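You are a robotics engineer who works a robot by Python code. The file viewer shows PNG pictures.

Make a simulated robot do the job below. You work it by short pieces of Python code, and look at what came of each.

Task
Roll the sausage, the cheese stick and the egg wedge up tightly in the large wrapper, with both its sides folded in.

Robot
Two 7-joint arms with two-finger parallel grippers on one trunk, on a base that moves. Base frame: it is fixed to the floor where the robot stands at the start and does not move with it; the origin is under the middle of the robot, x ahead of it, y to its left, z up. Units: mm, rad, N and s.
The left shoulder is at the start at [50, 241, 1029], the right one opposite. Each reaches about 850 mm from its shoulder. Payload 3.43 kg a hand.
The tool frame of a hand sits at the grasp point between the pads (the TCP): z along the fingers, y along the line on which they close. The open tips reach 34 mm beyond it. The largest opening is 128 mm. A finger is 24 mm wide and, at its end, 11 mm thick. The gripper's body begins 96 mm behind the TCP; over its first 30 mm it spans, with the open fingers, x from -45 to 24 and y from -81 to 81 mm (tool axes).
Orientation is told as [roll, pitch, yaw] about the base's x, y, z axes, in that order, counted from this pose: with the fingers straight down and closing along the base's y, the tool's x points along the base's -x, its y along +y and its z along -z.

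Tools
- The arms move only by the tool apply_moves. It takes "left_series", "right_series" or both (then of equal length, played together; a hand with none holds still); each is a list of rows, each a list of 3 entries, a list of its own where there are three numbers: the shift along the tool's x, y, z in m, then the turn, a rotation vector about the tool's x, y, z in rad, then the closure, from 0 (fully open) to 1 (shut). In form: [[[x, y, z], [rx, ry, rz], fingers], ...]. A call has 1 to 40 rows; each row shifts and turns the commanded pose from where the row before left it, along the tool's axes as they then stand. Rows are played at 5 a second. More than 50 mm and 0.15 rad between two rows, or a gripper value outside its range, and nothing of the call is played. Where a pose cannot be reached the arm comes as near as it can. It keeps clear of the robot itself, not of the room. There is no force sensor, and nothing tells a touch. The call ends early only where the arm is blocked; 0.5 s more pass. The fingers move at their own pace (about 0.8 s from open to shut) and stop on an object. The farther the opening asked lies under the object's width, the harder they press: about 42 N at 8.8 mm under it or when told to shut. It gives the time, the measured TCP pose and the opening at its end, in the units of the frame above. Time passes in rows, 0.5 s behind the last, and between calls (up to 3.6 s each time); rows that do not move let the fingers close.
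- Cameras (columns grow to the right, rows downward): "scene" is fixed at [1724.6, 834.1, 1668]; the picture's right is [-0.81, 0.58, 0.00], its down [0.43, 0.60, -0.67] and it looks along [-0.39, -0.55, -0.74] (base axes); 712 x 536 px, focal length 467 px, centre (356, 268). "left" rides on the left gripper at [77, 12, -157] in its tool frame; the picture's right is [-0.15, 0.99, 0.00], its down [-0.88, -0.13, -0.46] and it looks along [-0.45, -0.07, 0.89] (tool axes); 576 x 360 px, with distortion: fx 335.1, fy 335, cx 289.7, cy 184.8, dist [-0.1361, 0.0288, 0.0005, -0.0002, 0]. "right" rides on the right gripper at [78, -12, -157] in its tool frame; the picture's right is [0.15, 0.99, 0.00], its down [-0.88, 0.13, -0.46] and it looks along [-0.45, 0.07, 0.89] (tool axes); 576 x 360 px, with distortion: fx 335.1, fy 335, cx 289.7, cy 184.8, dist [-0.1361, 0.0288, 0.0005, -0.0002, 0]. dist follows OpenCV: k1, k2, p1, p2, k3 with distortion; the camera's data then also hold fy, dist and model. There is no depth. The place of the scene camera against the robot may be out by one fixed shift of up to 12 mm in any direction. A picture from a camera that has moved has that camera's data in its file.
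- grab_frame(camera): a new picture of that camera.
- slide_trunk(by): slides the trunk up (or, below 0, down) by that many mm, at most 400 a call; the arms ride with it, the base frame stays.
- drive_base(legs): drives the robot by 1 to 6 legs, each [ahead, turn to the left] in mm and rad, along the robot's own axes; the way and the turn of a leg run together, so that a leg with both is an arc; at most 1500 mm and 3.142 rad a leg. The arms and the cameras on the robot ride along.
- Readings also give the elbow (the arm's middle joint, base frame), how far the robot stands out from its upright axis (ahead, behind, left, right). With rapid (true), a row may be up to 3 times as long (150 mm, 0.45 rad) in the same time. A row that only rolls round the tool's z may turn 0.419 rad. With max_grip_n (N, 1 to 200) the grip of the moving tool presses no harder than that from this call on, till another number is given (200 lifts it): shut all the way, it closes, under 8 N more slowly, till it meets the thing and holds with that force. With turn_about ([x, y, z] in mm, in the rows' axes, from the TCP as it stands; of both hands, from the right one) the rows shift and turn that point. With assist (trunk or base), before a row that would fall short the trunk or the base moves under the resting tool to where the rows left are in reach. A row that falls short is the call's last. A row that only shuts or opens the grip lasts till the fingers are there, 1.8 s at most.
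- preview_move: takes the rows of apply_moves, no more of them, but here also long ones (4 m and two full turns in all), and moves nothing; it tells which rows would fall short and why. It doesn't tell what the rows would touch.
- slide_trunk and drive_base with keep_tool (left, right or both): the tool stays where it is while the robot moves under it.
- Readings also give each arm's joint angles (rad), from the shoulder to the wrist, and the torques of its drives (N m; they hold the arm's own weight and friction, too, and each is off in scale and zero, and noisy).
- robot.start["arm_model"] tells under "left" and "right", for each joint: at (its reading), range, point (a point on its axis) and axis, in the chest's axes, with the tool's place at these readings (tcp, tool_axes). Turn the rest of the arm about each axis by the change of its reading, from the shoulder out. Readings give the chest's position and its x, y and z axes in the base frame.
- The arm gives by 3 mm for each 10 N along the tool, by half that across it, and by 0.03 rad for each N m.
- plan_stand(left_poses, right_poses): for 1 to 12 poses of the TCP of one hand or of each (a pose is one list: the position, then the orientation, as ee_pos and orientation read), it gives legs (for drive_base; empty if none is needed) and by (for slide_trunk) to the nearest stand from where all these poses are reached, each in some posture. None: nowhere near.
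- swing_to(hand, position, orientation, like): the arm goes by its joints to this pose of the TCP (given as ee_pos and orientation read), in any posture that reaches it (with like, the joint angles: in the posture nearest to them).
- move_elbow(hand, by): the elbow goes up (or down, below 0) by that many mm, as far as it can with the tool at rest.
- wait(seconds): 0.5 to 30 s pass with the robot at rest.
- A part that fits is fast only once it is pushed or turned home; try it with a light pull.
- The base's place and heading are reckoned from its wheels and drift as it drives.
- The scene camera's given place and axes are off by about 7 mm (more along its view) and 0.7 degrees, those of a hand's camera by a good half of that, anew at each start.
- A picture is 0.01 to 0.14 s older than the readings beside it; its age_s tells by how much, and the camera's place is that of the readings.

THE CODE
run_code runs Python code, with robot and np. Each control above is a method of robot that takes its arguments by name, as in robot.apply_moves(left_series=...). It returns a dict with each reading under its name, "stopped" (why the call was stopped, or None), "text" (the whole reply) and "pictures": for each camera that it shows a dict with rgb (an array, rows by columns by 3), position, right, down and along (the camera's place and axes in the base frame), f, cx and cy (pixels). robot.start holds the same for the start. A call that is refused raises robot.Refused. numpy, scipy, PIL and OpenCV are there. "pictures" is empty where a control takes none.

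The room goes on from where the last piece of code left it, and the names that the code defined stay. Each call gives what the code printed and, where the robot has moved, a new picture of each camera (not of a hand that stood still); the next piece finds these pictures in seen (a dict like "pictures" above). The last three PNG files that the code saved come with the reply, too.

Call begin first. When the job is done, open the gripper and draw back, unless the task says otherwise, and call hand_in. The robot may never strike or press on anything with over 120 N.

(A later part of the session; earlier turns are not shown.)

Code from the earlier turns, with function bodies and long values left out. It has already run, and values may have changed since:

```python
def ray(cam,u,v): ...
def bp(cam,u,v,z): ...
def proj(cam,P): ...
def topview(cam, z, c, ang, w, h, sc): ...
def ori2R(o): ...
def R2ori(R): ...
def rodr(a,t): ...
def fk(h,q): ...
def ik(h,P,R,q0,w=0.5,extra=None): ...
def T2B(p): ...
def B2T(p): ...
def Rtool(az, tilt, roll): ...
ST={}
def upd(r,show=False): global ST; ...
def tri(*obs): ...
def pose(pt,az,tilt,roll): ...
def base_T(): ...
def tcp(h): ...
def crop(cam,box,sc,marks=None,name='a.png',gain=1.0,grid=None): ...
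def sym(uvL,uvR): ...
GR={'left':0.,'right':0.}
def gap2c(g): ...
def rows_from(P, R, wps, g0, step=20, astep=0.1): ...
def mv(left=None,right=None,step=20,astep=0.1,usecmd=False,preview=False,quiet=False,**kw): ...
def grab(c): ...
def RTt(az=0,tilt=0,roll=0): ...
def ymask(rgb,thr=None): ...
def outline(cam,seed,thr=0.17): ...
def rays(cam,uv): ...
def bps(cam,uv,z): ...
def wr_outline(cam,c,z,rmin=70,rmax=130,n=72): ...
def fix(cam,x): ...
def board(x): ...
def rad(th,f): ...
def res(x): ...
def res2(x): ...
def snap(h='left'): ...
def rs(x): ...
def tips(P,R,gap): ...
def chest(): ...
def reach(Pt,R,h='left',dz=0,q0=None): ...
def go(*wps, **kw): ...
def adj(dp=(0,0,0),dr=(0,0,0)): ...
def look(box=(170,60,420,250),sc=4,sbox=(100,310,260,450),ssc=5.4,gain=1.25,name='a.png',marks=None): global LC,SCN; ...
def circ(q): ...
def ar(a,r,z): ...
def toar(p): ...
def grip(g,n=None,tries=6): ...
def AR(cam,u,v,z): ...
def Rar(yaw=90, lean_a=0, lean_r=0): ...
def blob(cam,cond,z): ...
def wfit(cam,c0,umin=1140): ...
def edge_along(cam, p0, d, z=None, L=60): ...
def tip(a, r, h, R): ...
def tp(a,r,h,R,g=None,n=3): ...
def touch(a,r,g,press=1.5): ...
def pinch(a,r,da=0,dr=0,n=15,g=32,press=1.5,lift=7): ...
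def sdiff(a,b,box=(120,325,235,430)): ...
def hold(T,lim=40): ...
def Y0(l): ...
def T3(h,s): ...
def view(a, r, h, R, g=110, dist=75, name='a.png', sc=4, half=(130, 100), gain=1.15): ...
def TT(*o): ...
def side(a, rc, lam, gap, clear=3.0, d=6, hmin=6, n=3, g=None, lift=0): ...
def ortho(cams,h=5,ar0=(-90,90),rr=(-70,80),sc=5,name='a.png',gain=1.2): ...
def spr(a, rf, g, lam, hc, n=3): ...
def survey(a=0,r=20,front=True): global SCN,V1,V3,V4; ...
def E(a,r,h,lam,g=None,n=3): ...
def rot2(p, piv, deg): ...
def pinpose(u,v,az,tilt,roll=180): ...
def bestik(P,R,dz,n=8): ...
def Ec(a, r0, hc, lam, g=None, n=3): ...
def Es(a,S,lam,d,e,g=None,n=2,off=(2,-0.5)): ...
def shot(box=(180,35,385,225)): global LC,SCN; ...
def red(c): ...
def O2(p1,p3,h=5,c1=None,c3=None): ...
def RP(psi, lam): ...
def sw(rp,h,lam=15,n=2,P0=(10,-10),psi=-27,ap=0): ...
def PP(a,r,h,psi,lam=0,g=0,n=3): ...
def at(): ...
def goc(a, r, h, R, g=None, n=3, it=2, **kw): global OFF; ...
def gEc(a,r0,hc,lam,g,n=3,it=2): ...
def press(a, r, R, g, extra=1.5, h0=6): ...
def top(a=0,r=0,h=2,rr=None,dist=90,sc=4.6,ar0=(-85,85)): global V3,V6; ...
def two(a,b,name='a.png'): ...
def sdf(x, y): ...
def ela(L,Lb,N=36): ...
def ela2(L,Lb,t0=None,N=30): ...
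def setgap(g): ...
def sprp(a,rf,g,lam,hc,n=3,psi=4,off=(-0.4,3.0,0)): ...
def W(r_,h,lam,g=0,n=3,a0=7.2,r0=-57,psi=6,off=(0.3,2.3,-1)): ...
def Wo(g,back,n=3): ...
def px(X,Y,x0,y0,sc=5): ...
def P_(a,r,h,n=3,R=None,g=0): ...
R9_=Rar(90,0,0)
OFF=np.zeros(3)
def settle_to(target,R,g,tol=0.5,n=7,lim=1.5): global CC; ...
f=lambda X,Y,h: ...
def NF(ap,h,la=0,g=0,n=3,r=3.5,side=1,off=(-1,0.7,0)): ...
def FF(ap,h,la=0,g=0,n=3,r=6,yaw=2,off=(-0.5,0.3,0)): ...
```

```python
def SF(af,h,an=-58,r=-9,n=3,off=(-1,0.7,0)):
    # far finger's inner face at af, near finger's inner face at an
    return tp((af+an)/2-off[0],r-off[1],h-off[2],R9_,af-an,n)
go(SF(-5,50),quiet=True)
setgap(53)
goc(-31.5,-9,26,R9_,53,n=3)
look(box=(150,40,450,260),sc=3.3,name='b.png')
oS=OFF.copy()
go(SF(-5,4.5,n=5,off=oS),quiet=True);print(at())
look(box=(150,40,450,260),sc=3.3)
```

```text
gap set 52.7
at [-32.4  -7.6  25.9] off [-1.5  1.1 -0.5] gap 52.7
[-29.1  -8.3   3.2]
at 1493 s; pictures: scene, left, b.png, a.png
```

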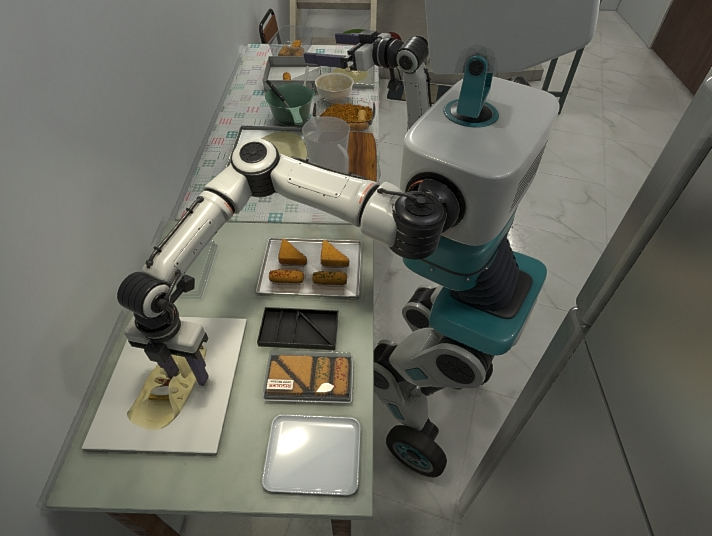

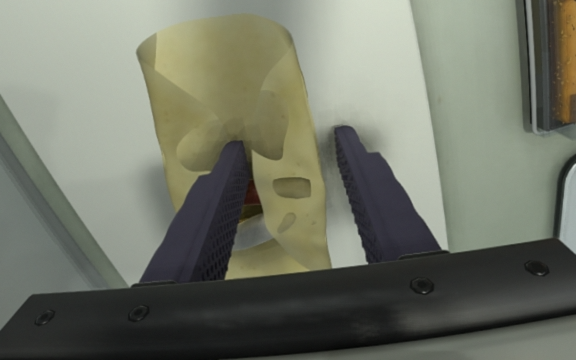

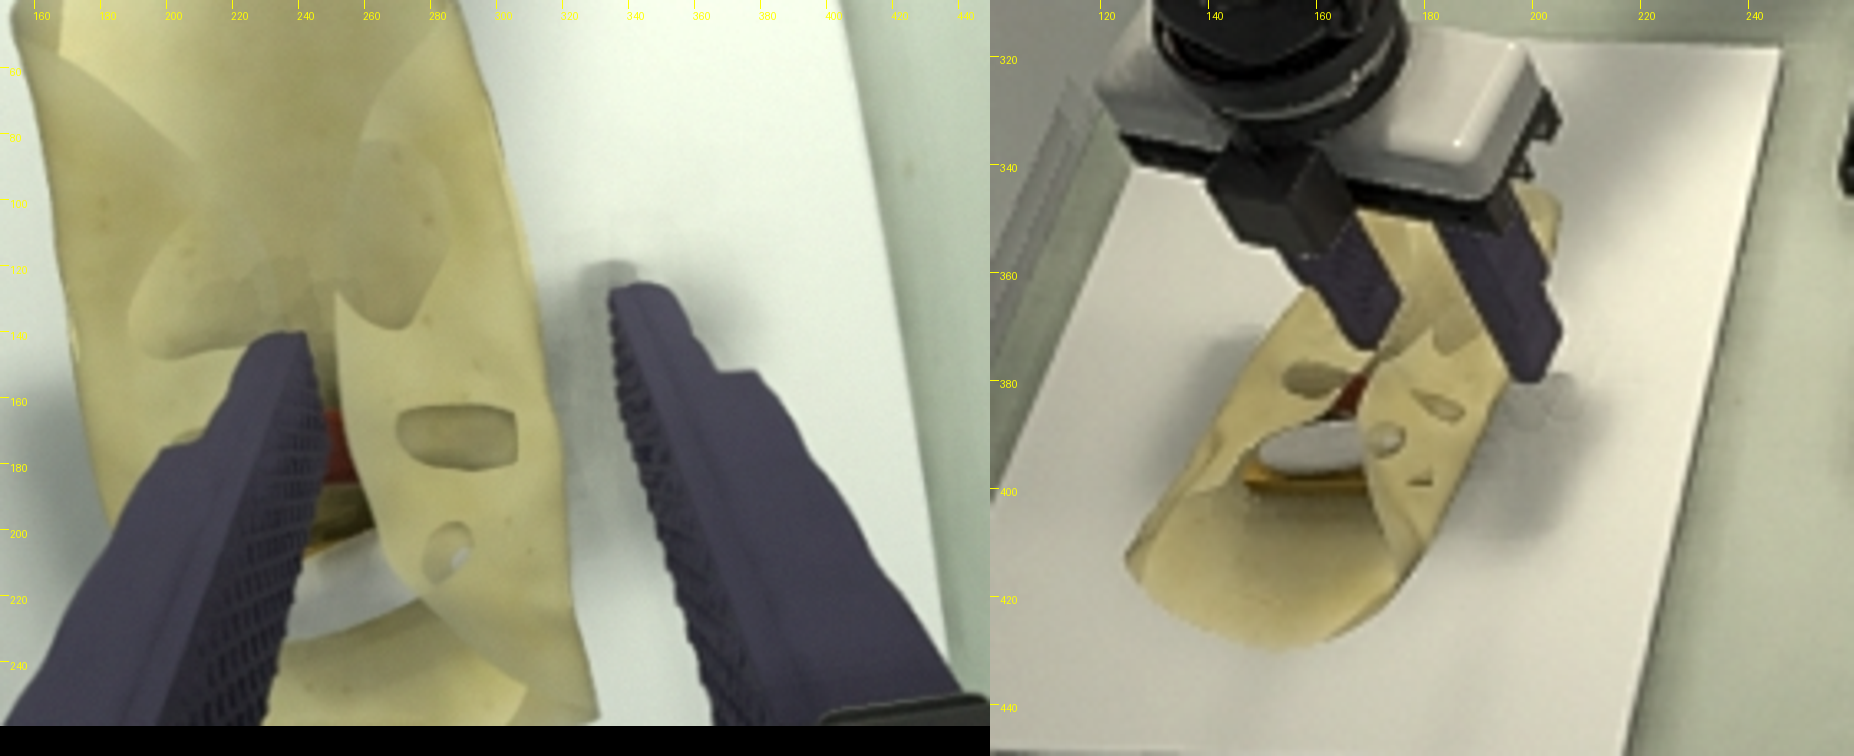

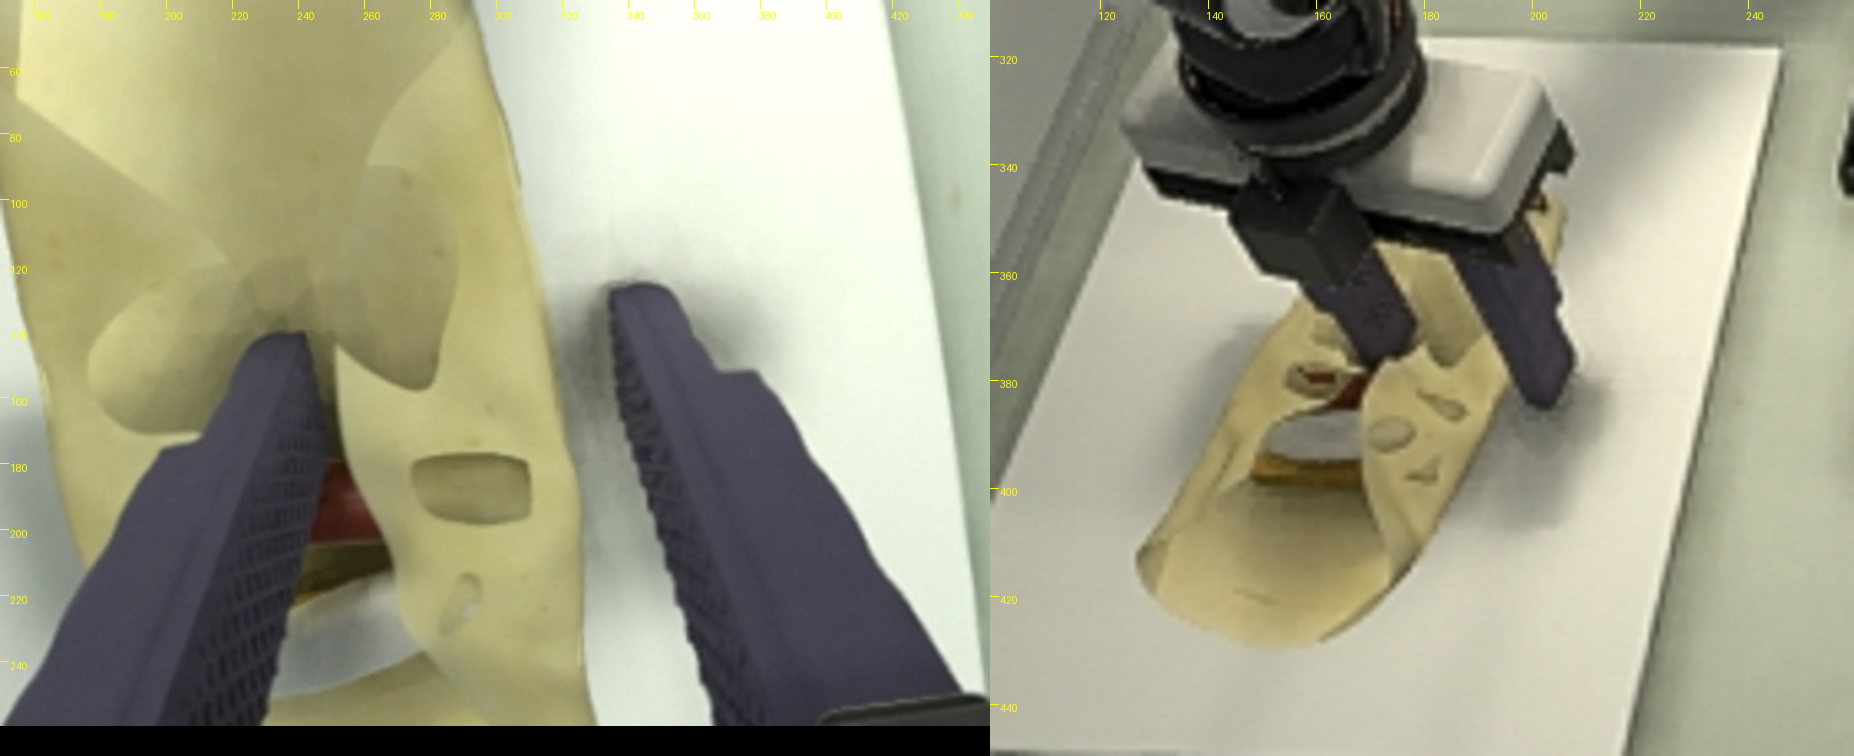

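```python
go(SF(-5,20,off=oS),quiet=True)
go(SF(-11.5,20,an=-64,r=-12,off=oS),quiet=True);print(at())
go(SF(-11.5,5,an=-64,r=-12,n=4,off=oS),quiet=True);print(at())
look(box=(150,40,450,260),sc=3.3)
```

```text
[-37.4 -12.6  20.3]
[-37.3 -13.8   5.1]
at 1496 s; pictures: scene, left, a.png
```

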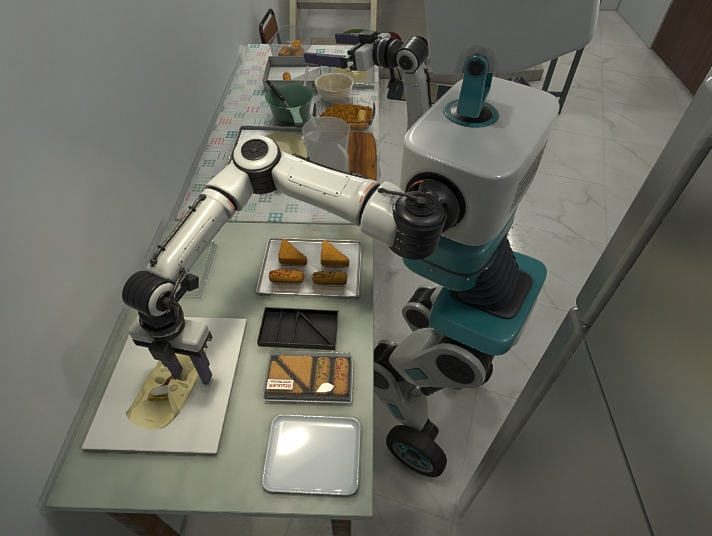

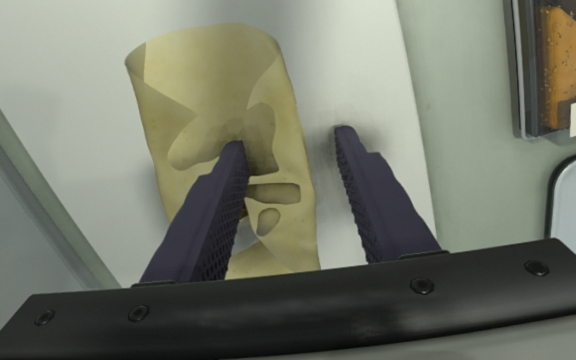

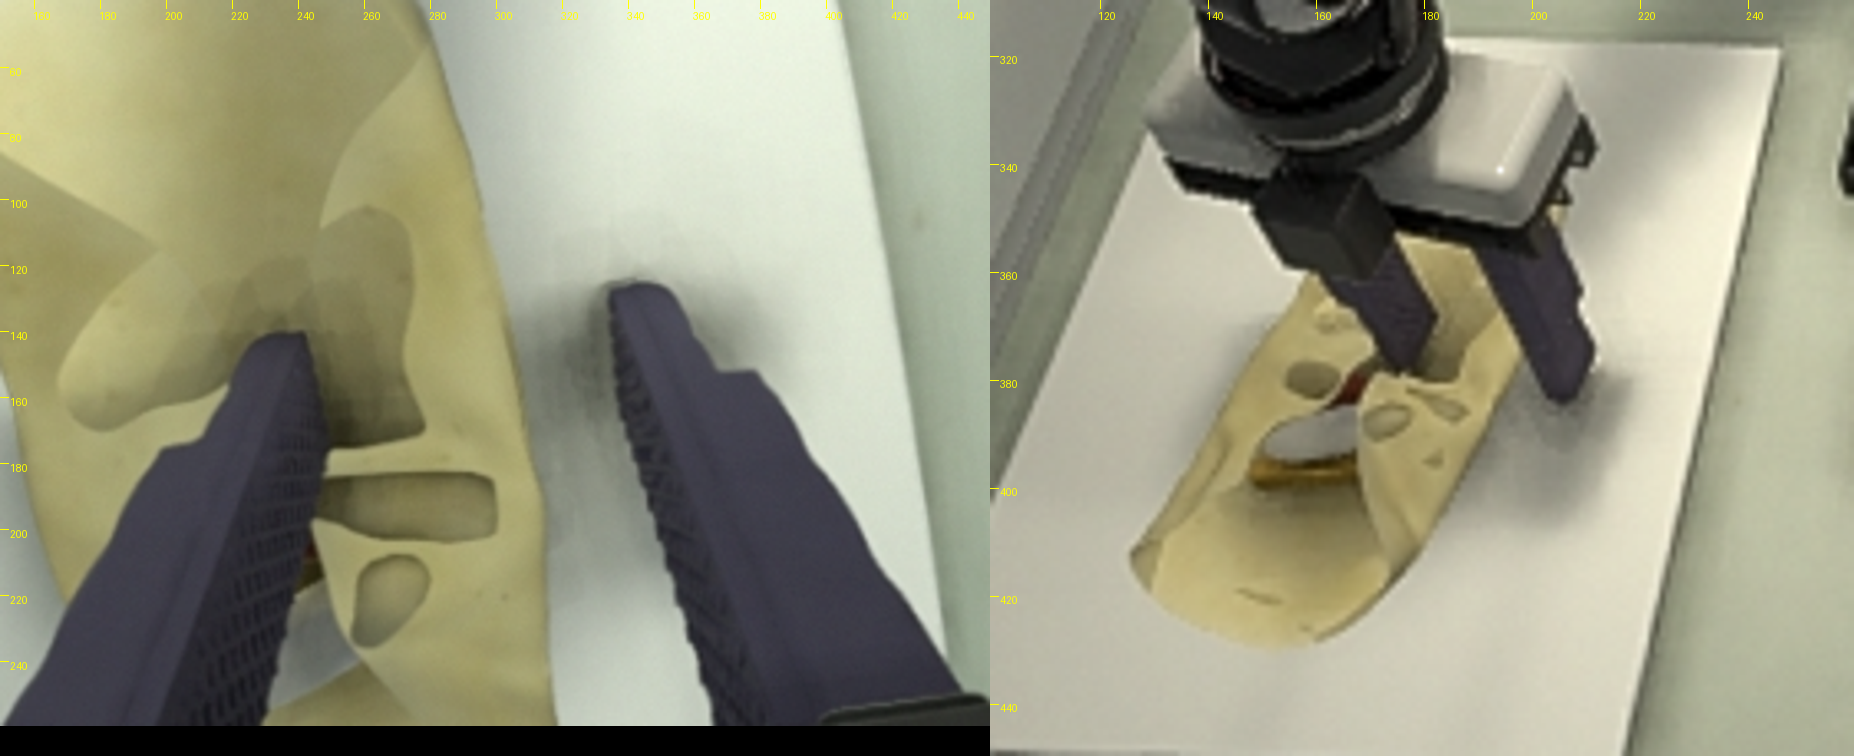

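```python
go(SF(-7,3.6,an=-64,r=-9,off=oS),SF(5,3.6,an=-64,r=-8.5,off=oS),SF(18,4,an=-64,r=-8.5,off=oS),quiet=True,max_grip_n=200);print(at(),ST['left_finger_gap'])
look(box=(110,40,410,260),sc=3.3)
```

```text
[-20.6  -8.4   3.5] 81.9
at 1498 s; pictures: scene, left, a.png
```

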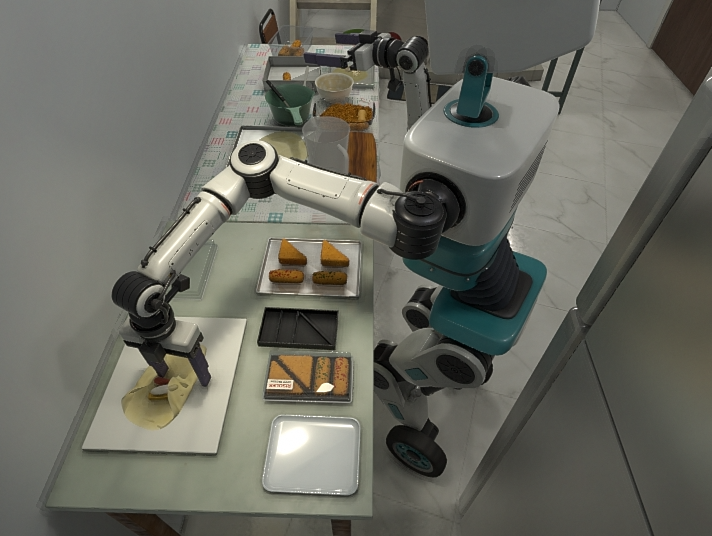

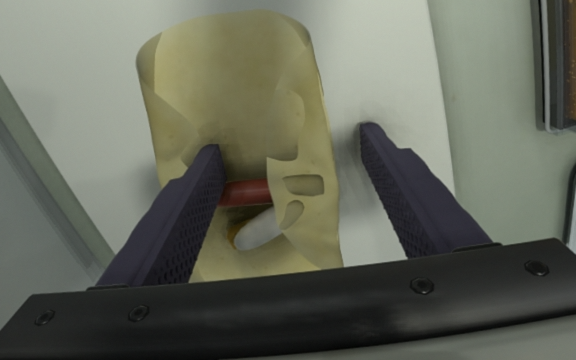

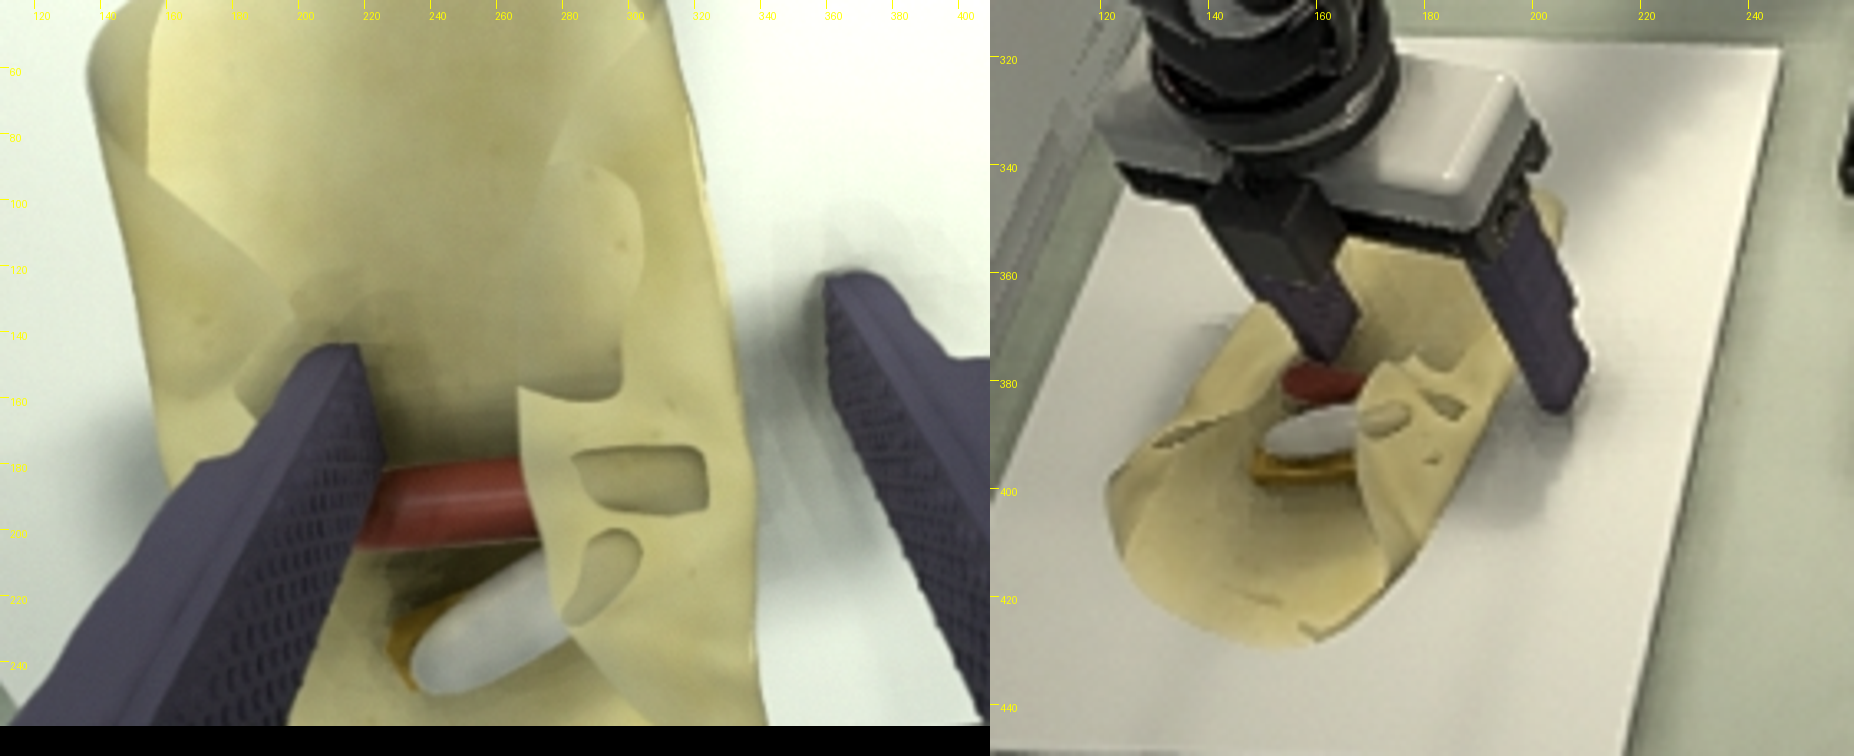

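```python
go(SF(16,30,an=-64,r=-9,off=oS),SF(16,60,an=-64,r=-9,off=oS),quiet=True)
top(15,10,h=10,rr=(-100,115),sc=4.4,ar0=(-75,115),dist=100)
```

```text
at 1503 s; pictures: scene, left, a.png
```

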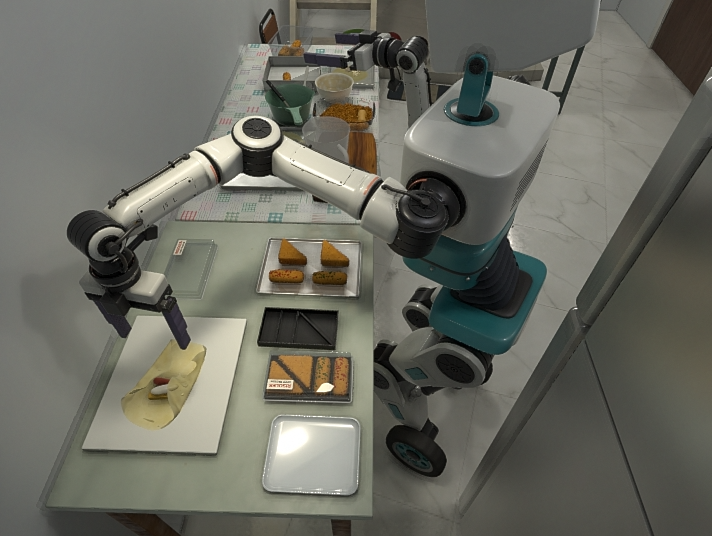

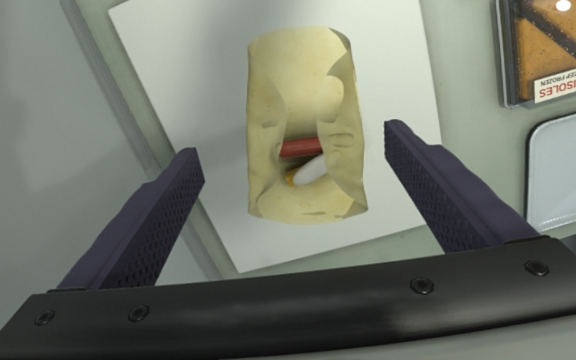

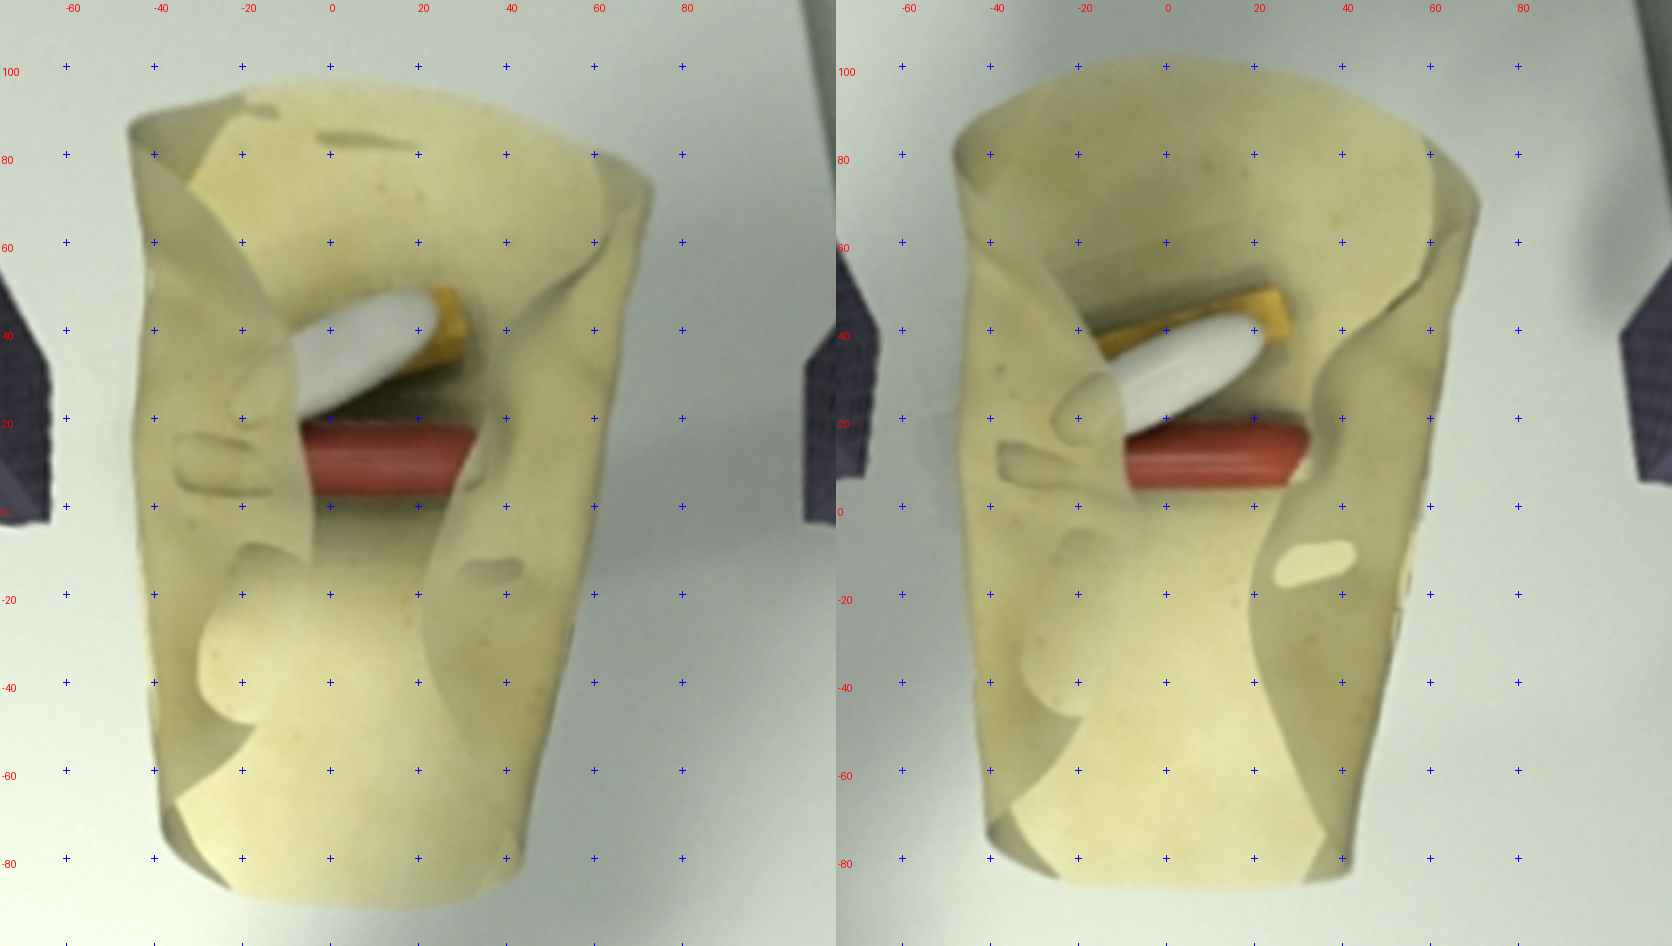

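```python
go(tp(10,27,95,Rar(90,0,0),60,3),quiet=True)
go(tp(10,27,95,Y0(0),56,3),quiet=True,astep=0.14)
setgap(54)
goc(10,27.5,32,Y0(0),54,n=4)
look(box=(170,40,420,240),sc=3.6,name='b.png')
goc(10,27.5,5,Y0(0),54,n=5,it=1)
look(box=(170,40,420,240),sc=3.6)
```

```text
gap set 54.4
at [ 9.9 26.1 32. ] off [ 0.6 -0.4 -0.3] gap 54.4
at [ 8.5 28.2  4.9] off [-0.9  0.3 -0.4] gap 54.4
at 1512 s; pictures: scene, left, b.png, a.png
```

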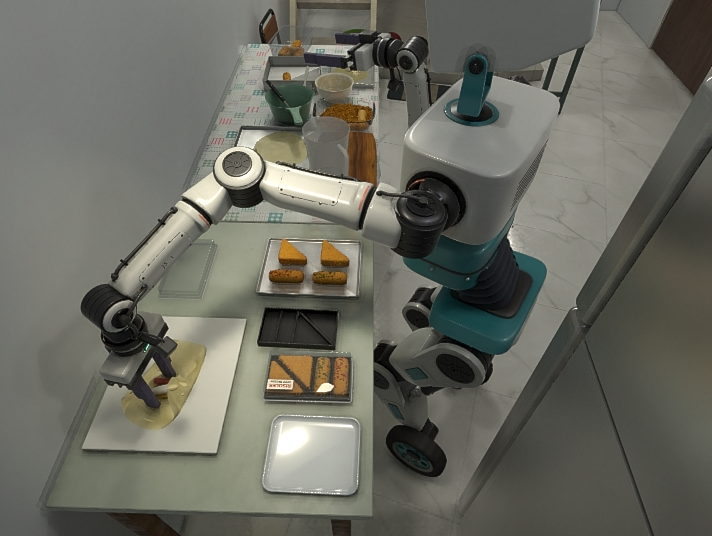

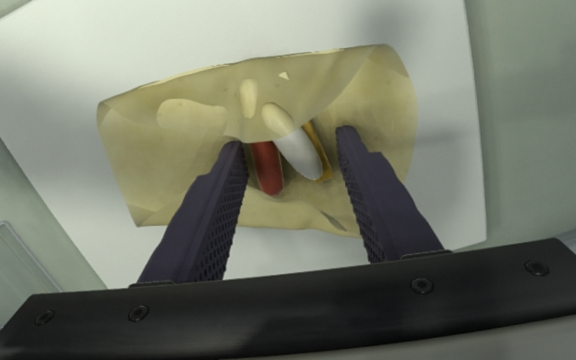

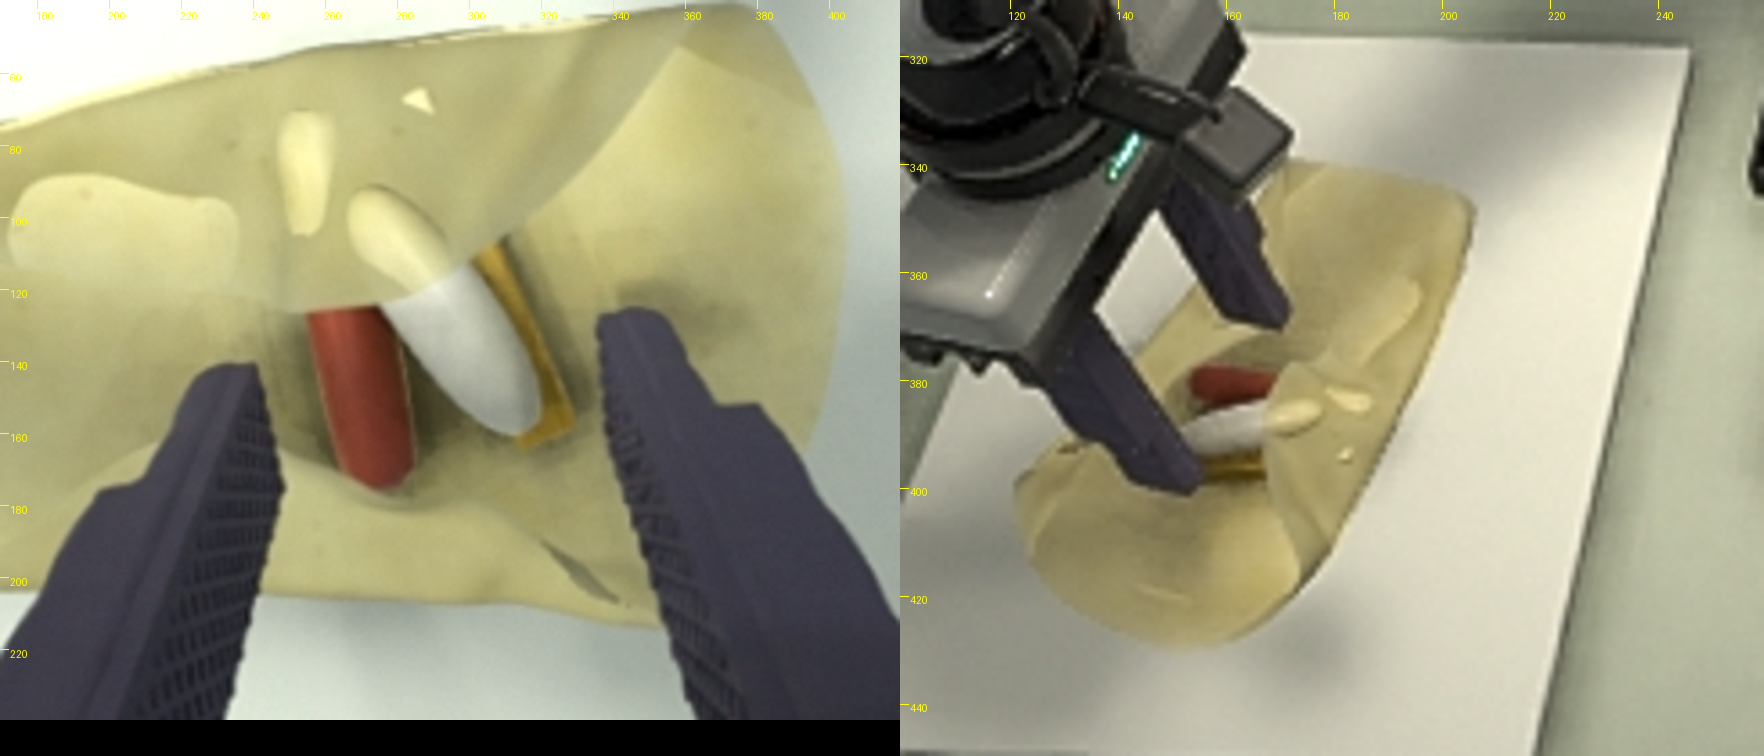

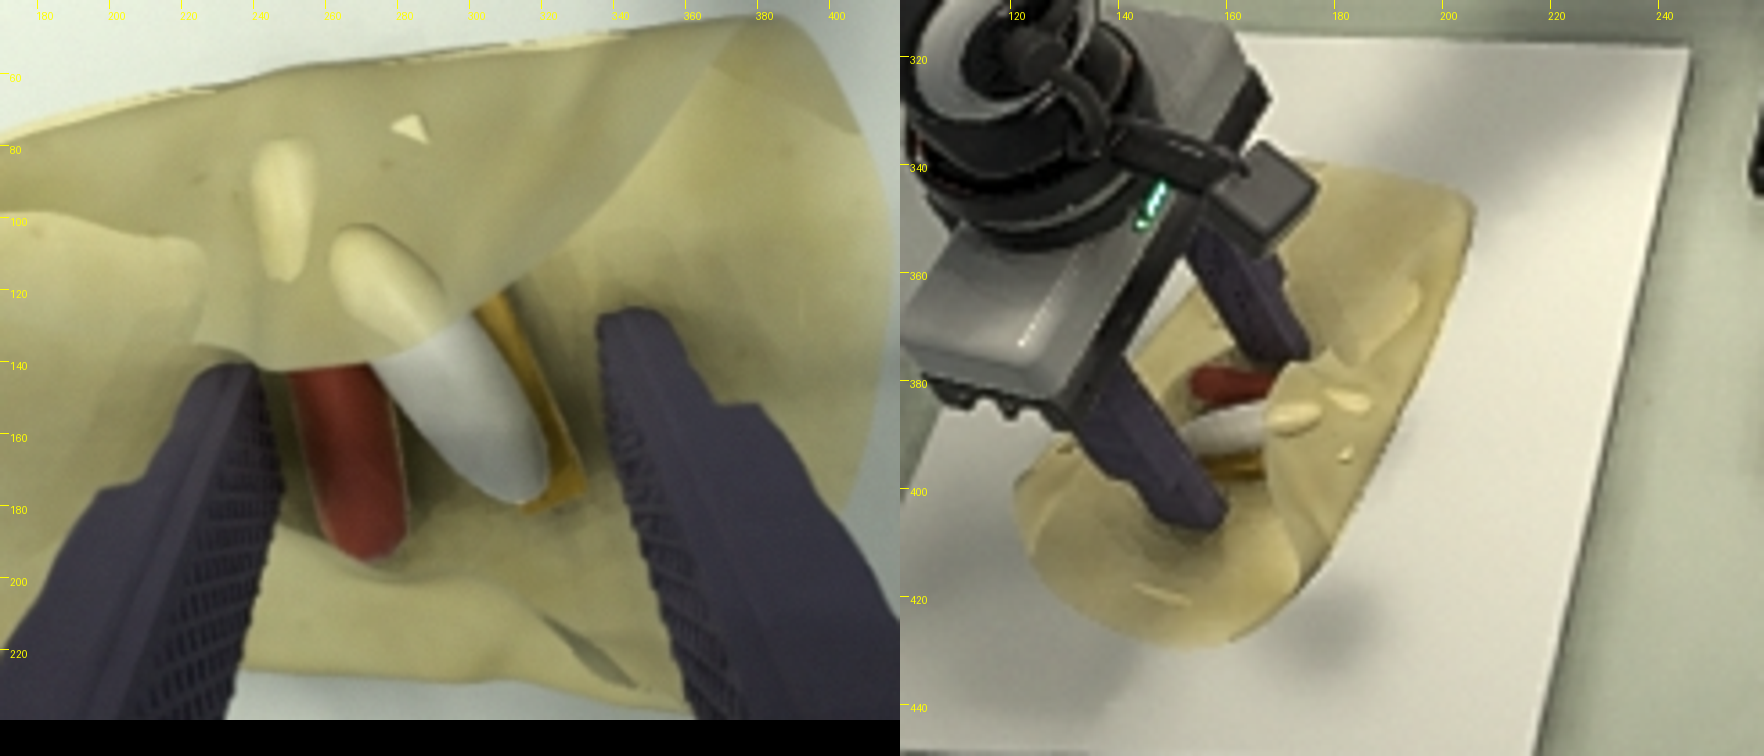

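```python
oC=OFF.copy()
def CL(g,rf=3.2,a=9.5,h=5,n=3): return tp(a-oC[0],rf+g/2-oC[1],h-oC[2],Y0(0),g,n)
go(CL(46,2),CL(40,3),CL(35),quiet=True,max_grip_n=10);print(at(),ST['left_finger_gap'])
look(box=(170,40,420,240),sc=3.6,name='b.png')
go(CL(30),CL(27.5),CL(27.5,n=2),quiet=True,max_grip_n=3);print(at(),ST['left_finger_gap'])
look(box=(170,40,420,240),sc=3.6)
```

```text
[ 9.5 20.2  5.1] 39.2
[10.  16.2  4.1] 28.6
at 1517 s; pictures: scene, left, b.png, a.png
```

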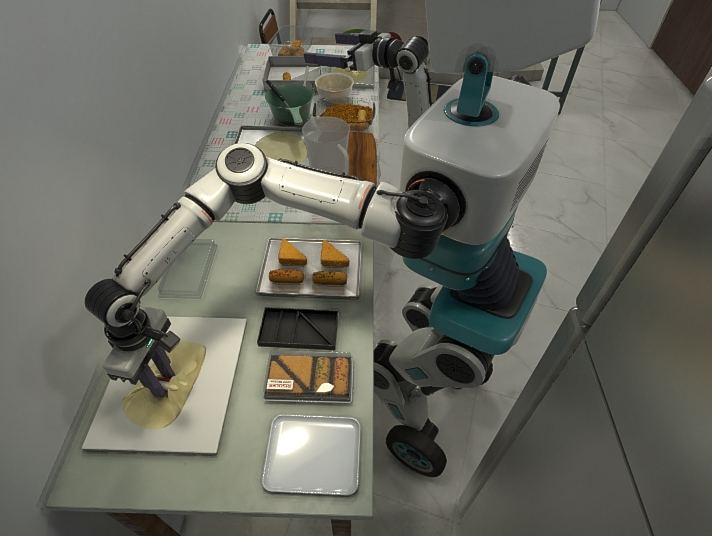

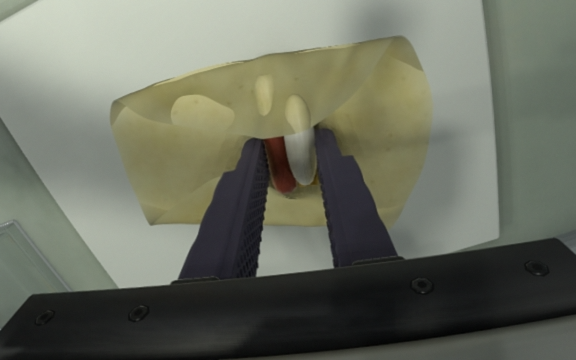

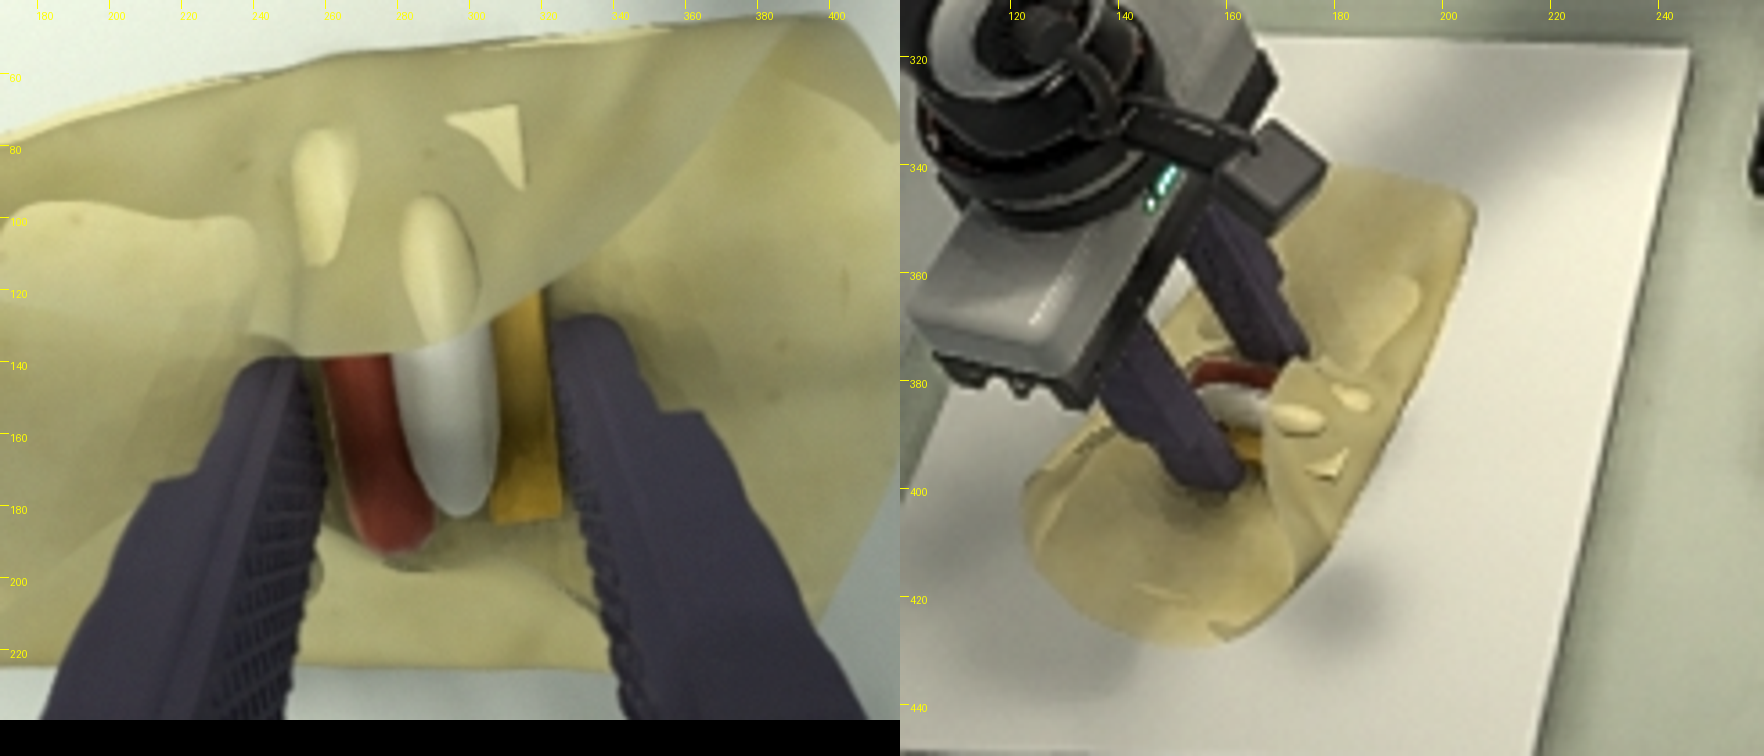

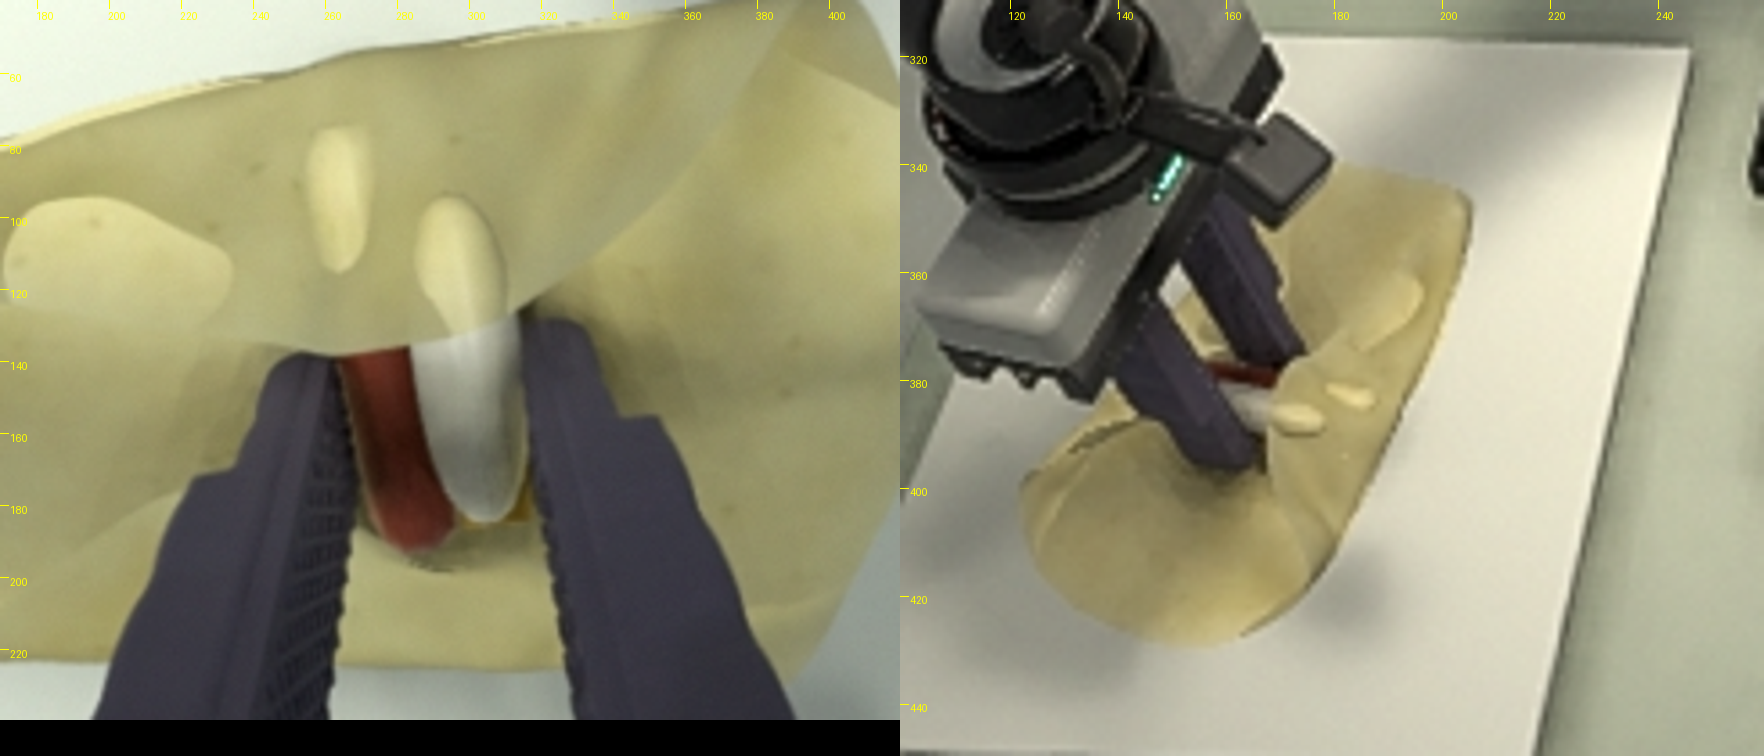

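```python
grip(22,2.5,tries=4);print(at())
look(box=(170,40,420,240),sc=3.6,name='b.png')
c=at()-OFF
upd(robot.apply_moves(left_series=[[[0,0,0],[0,0,0],gap2c(34)]]*4,max_grip_n=20));GR['left']=gap2c(34);print(ST['left_finger_gap'])
go(tp(c[0]+1.5,c[1],12,Y0(0),34,3),tp(c[0]+3,c[1],50,Y0(0),34,4),quiet=True)
go(tp(10,15,95,Y0(0),90,3),quiet=True,max_grip_n=200)
go(tp(10,15,95,Rar(90,0,0),110,4),quiet=True,astep=0.14)
top(15,10,h=10,rr=(-100,115),sc=4.4,ar0=(-75,115),dist=100)
```

```text
gap 26.4
[10.1 16.   4.3]
34.3
at 1529 s; pictures: scene, left, b.png, a.png
```

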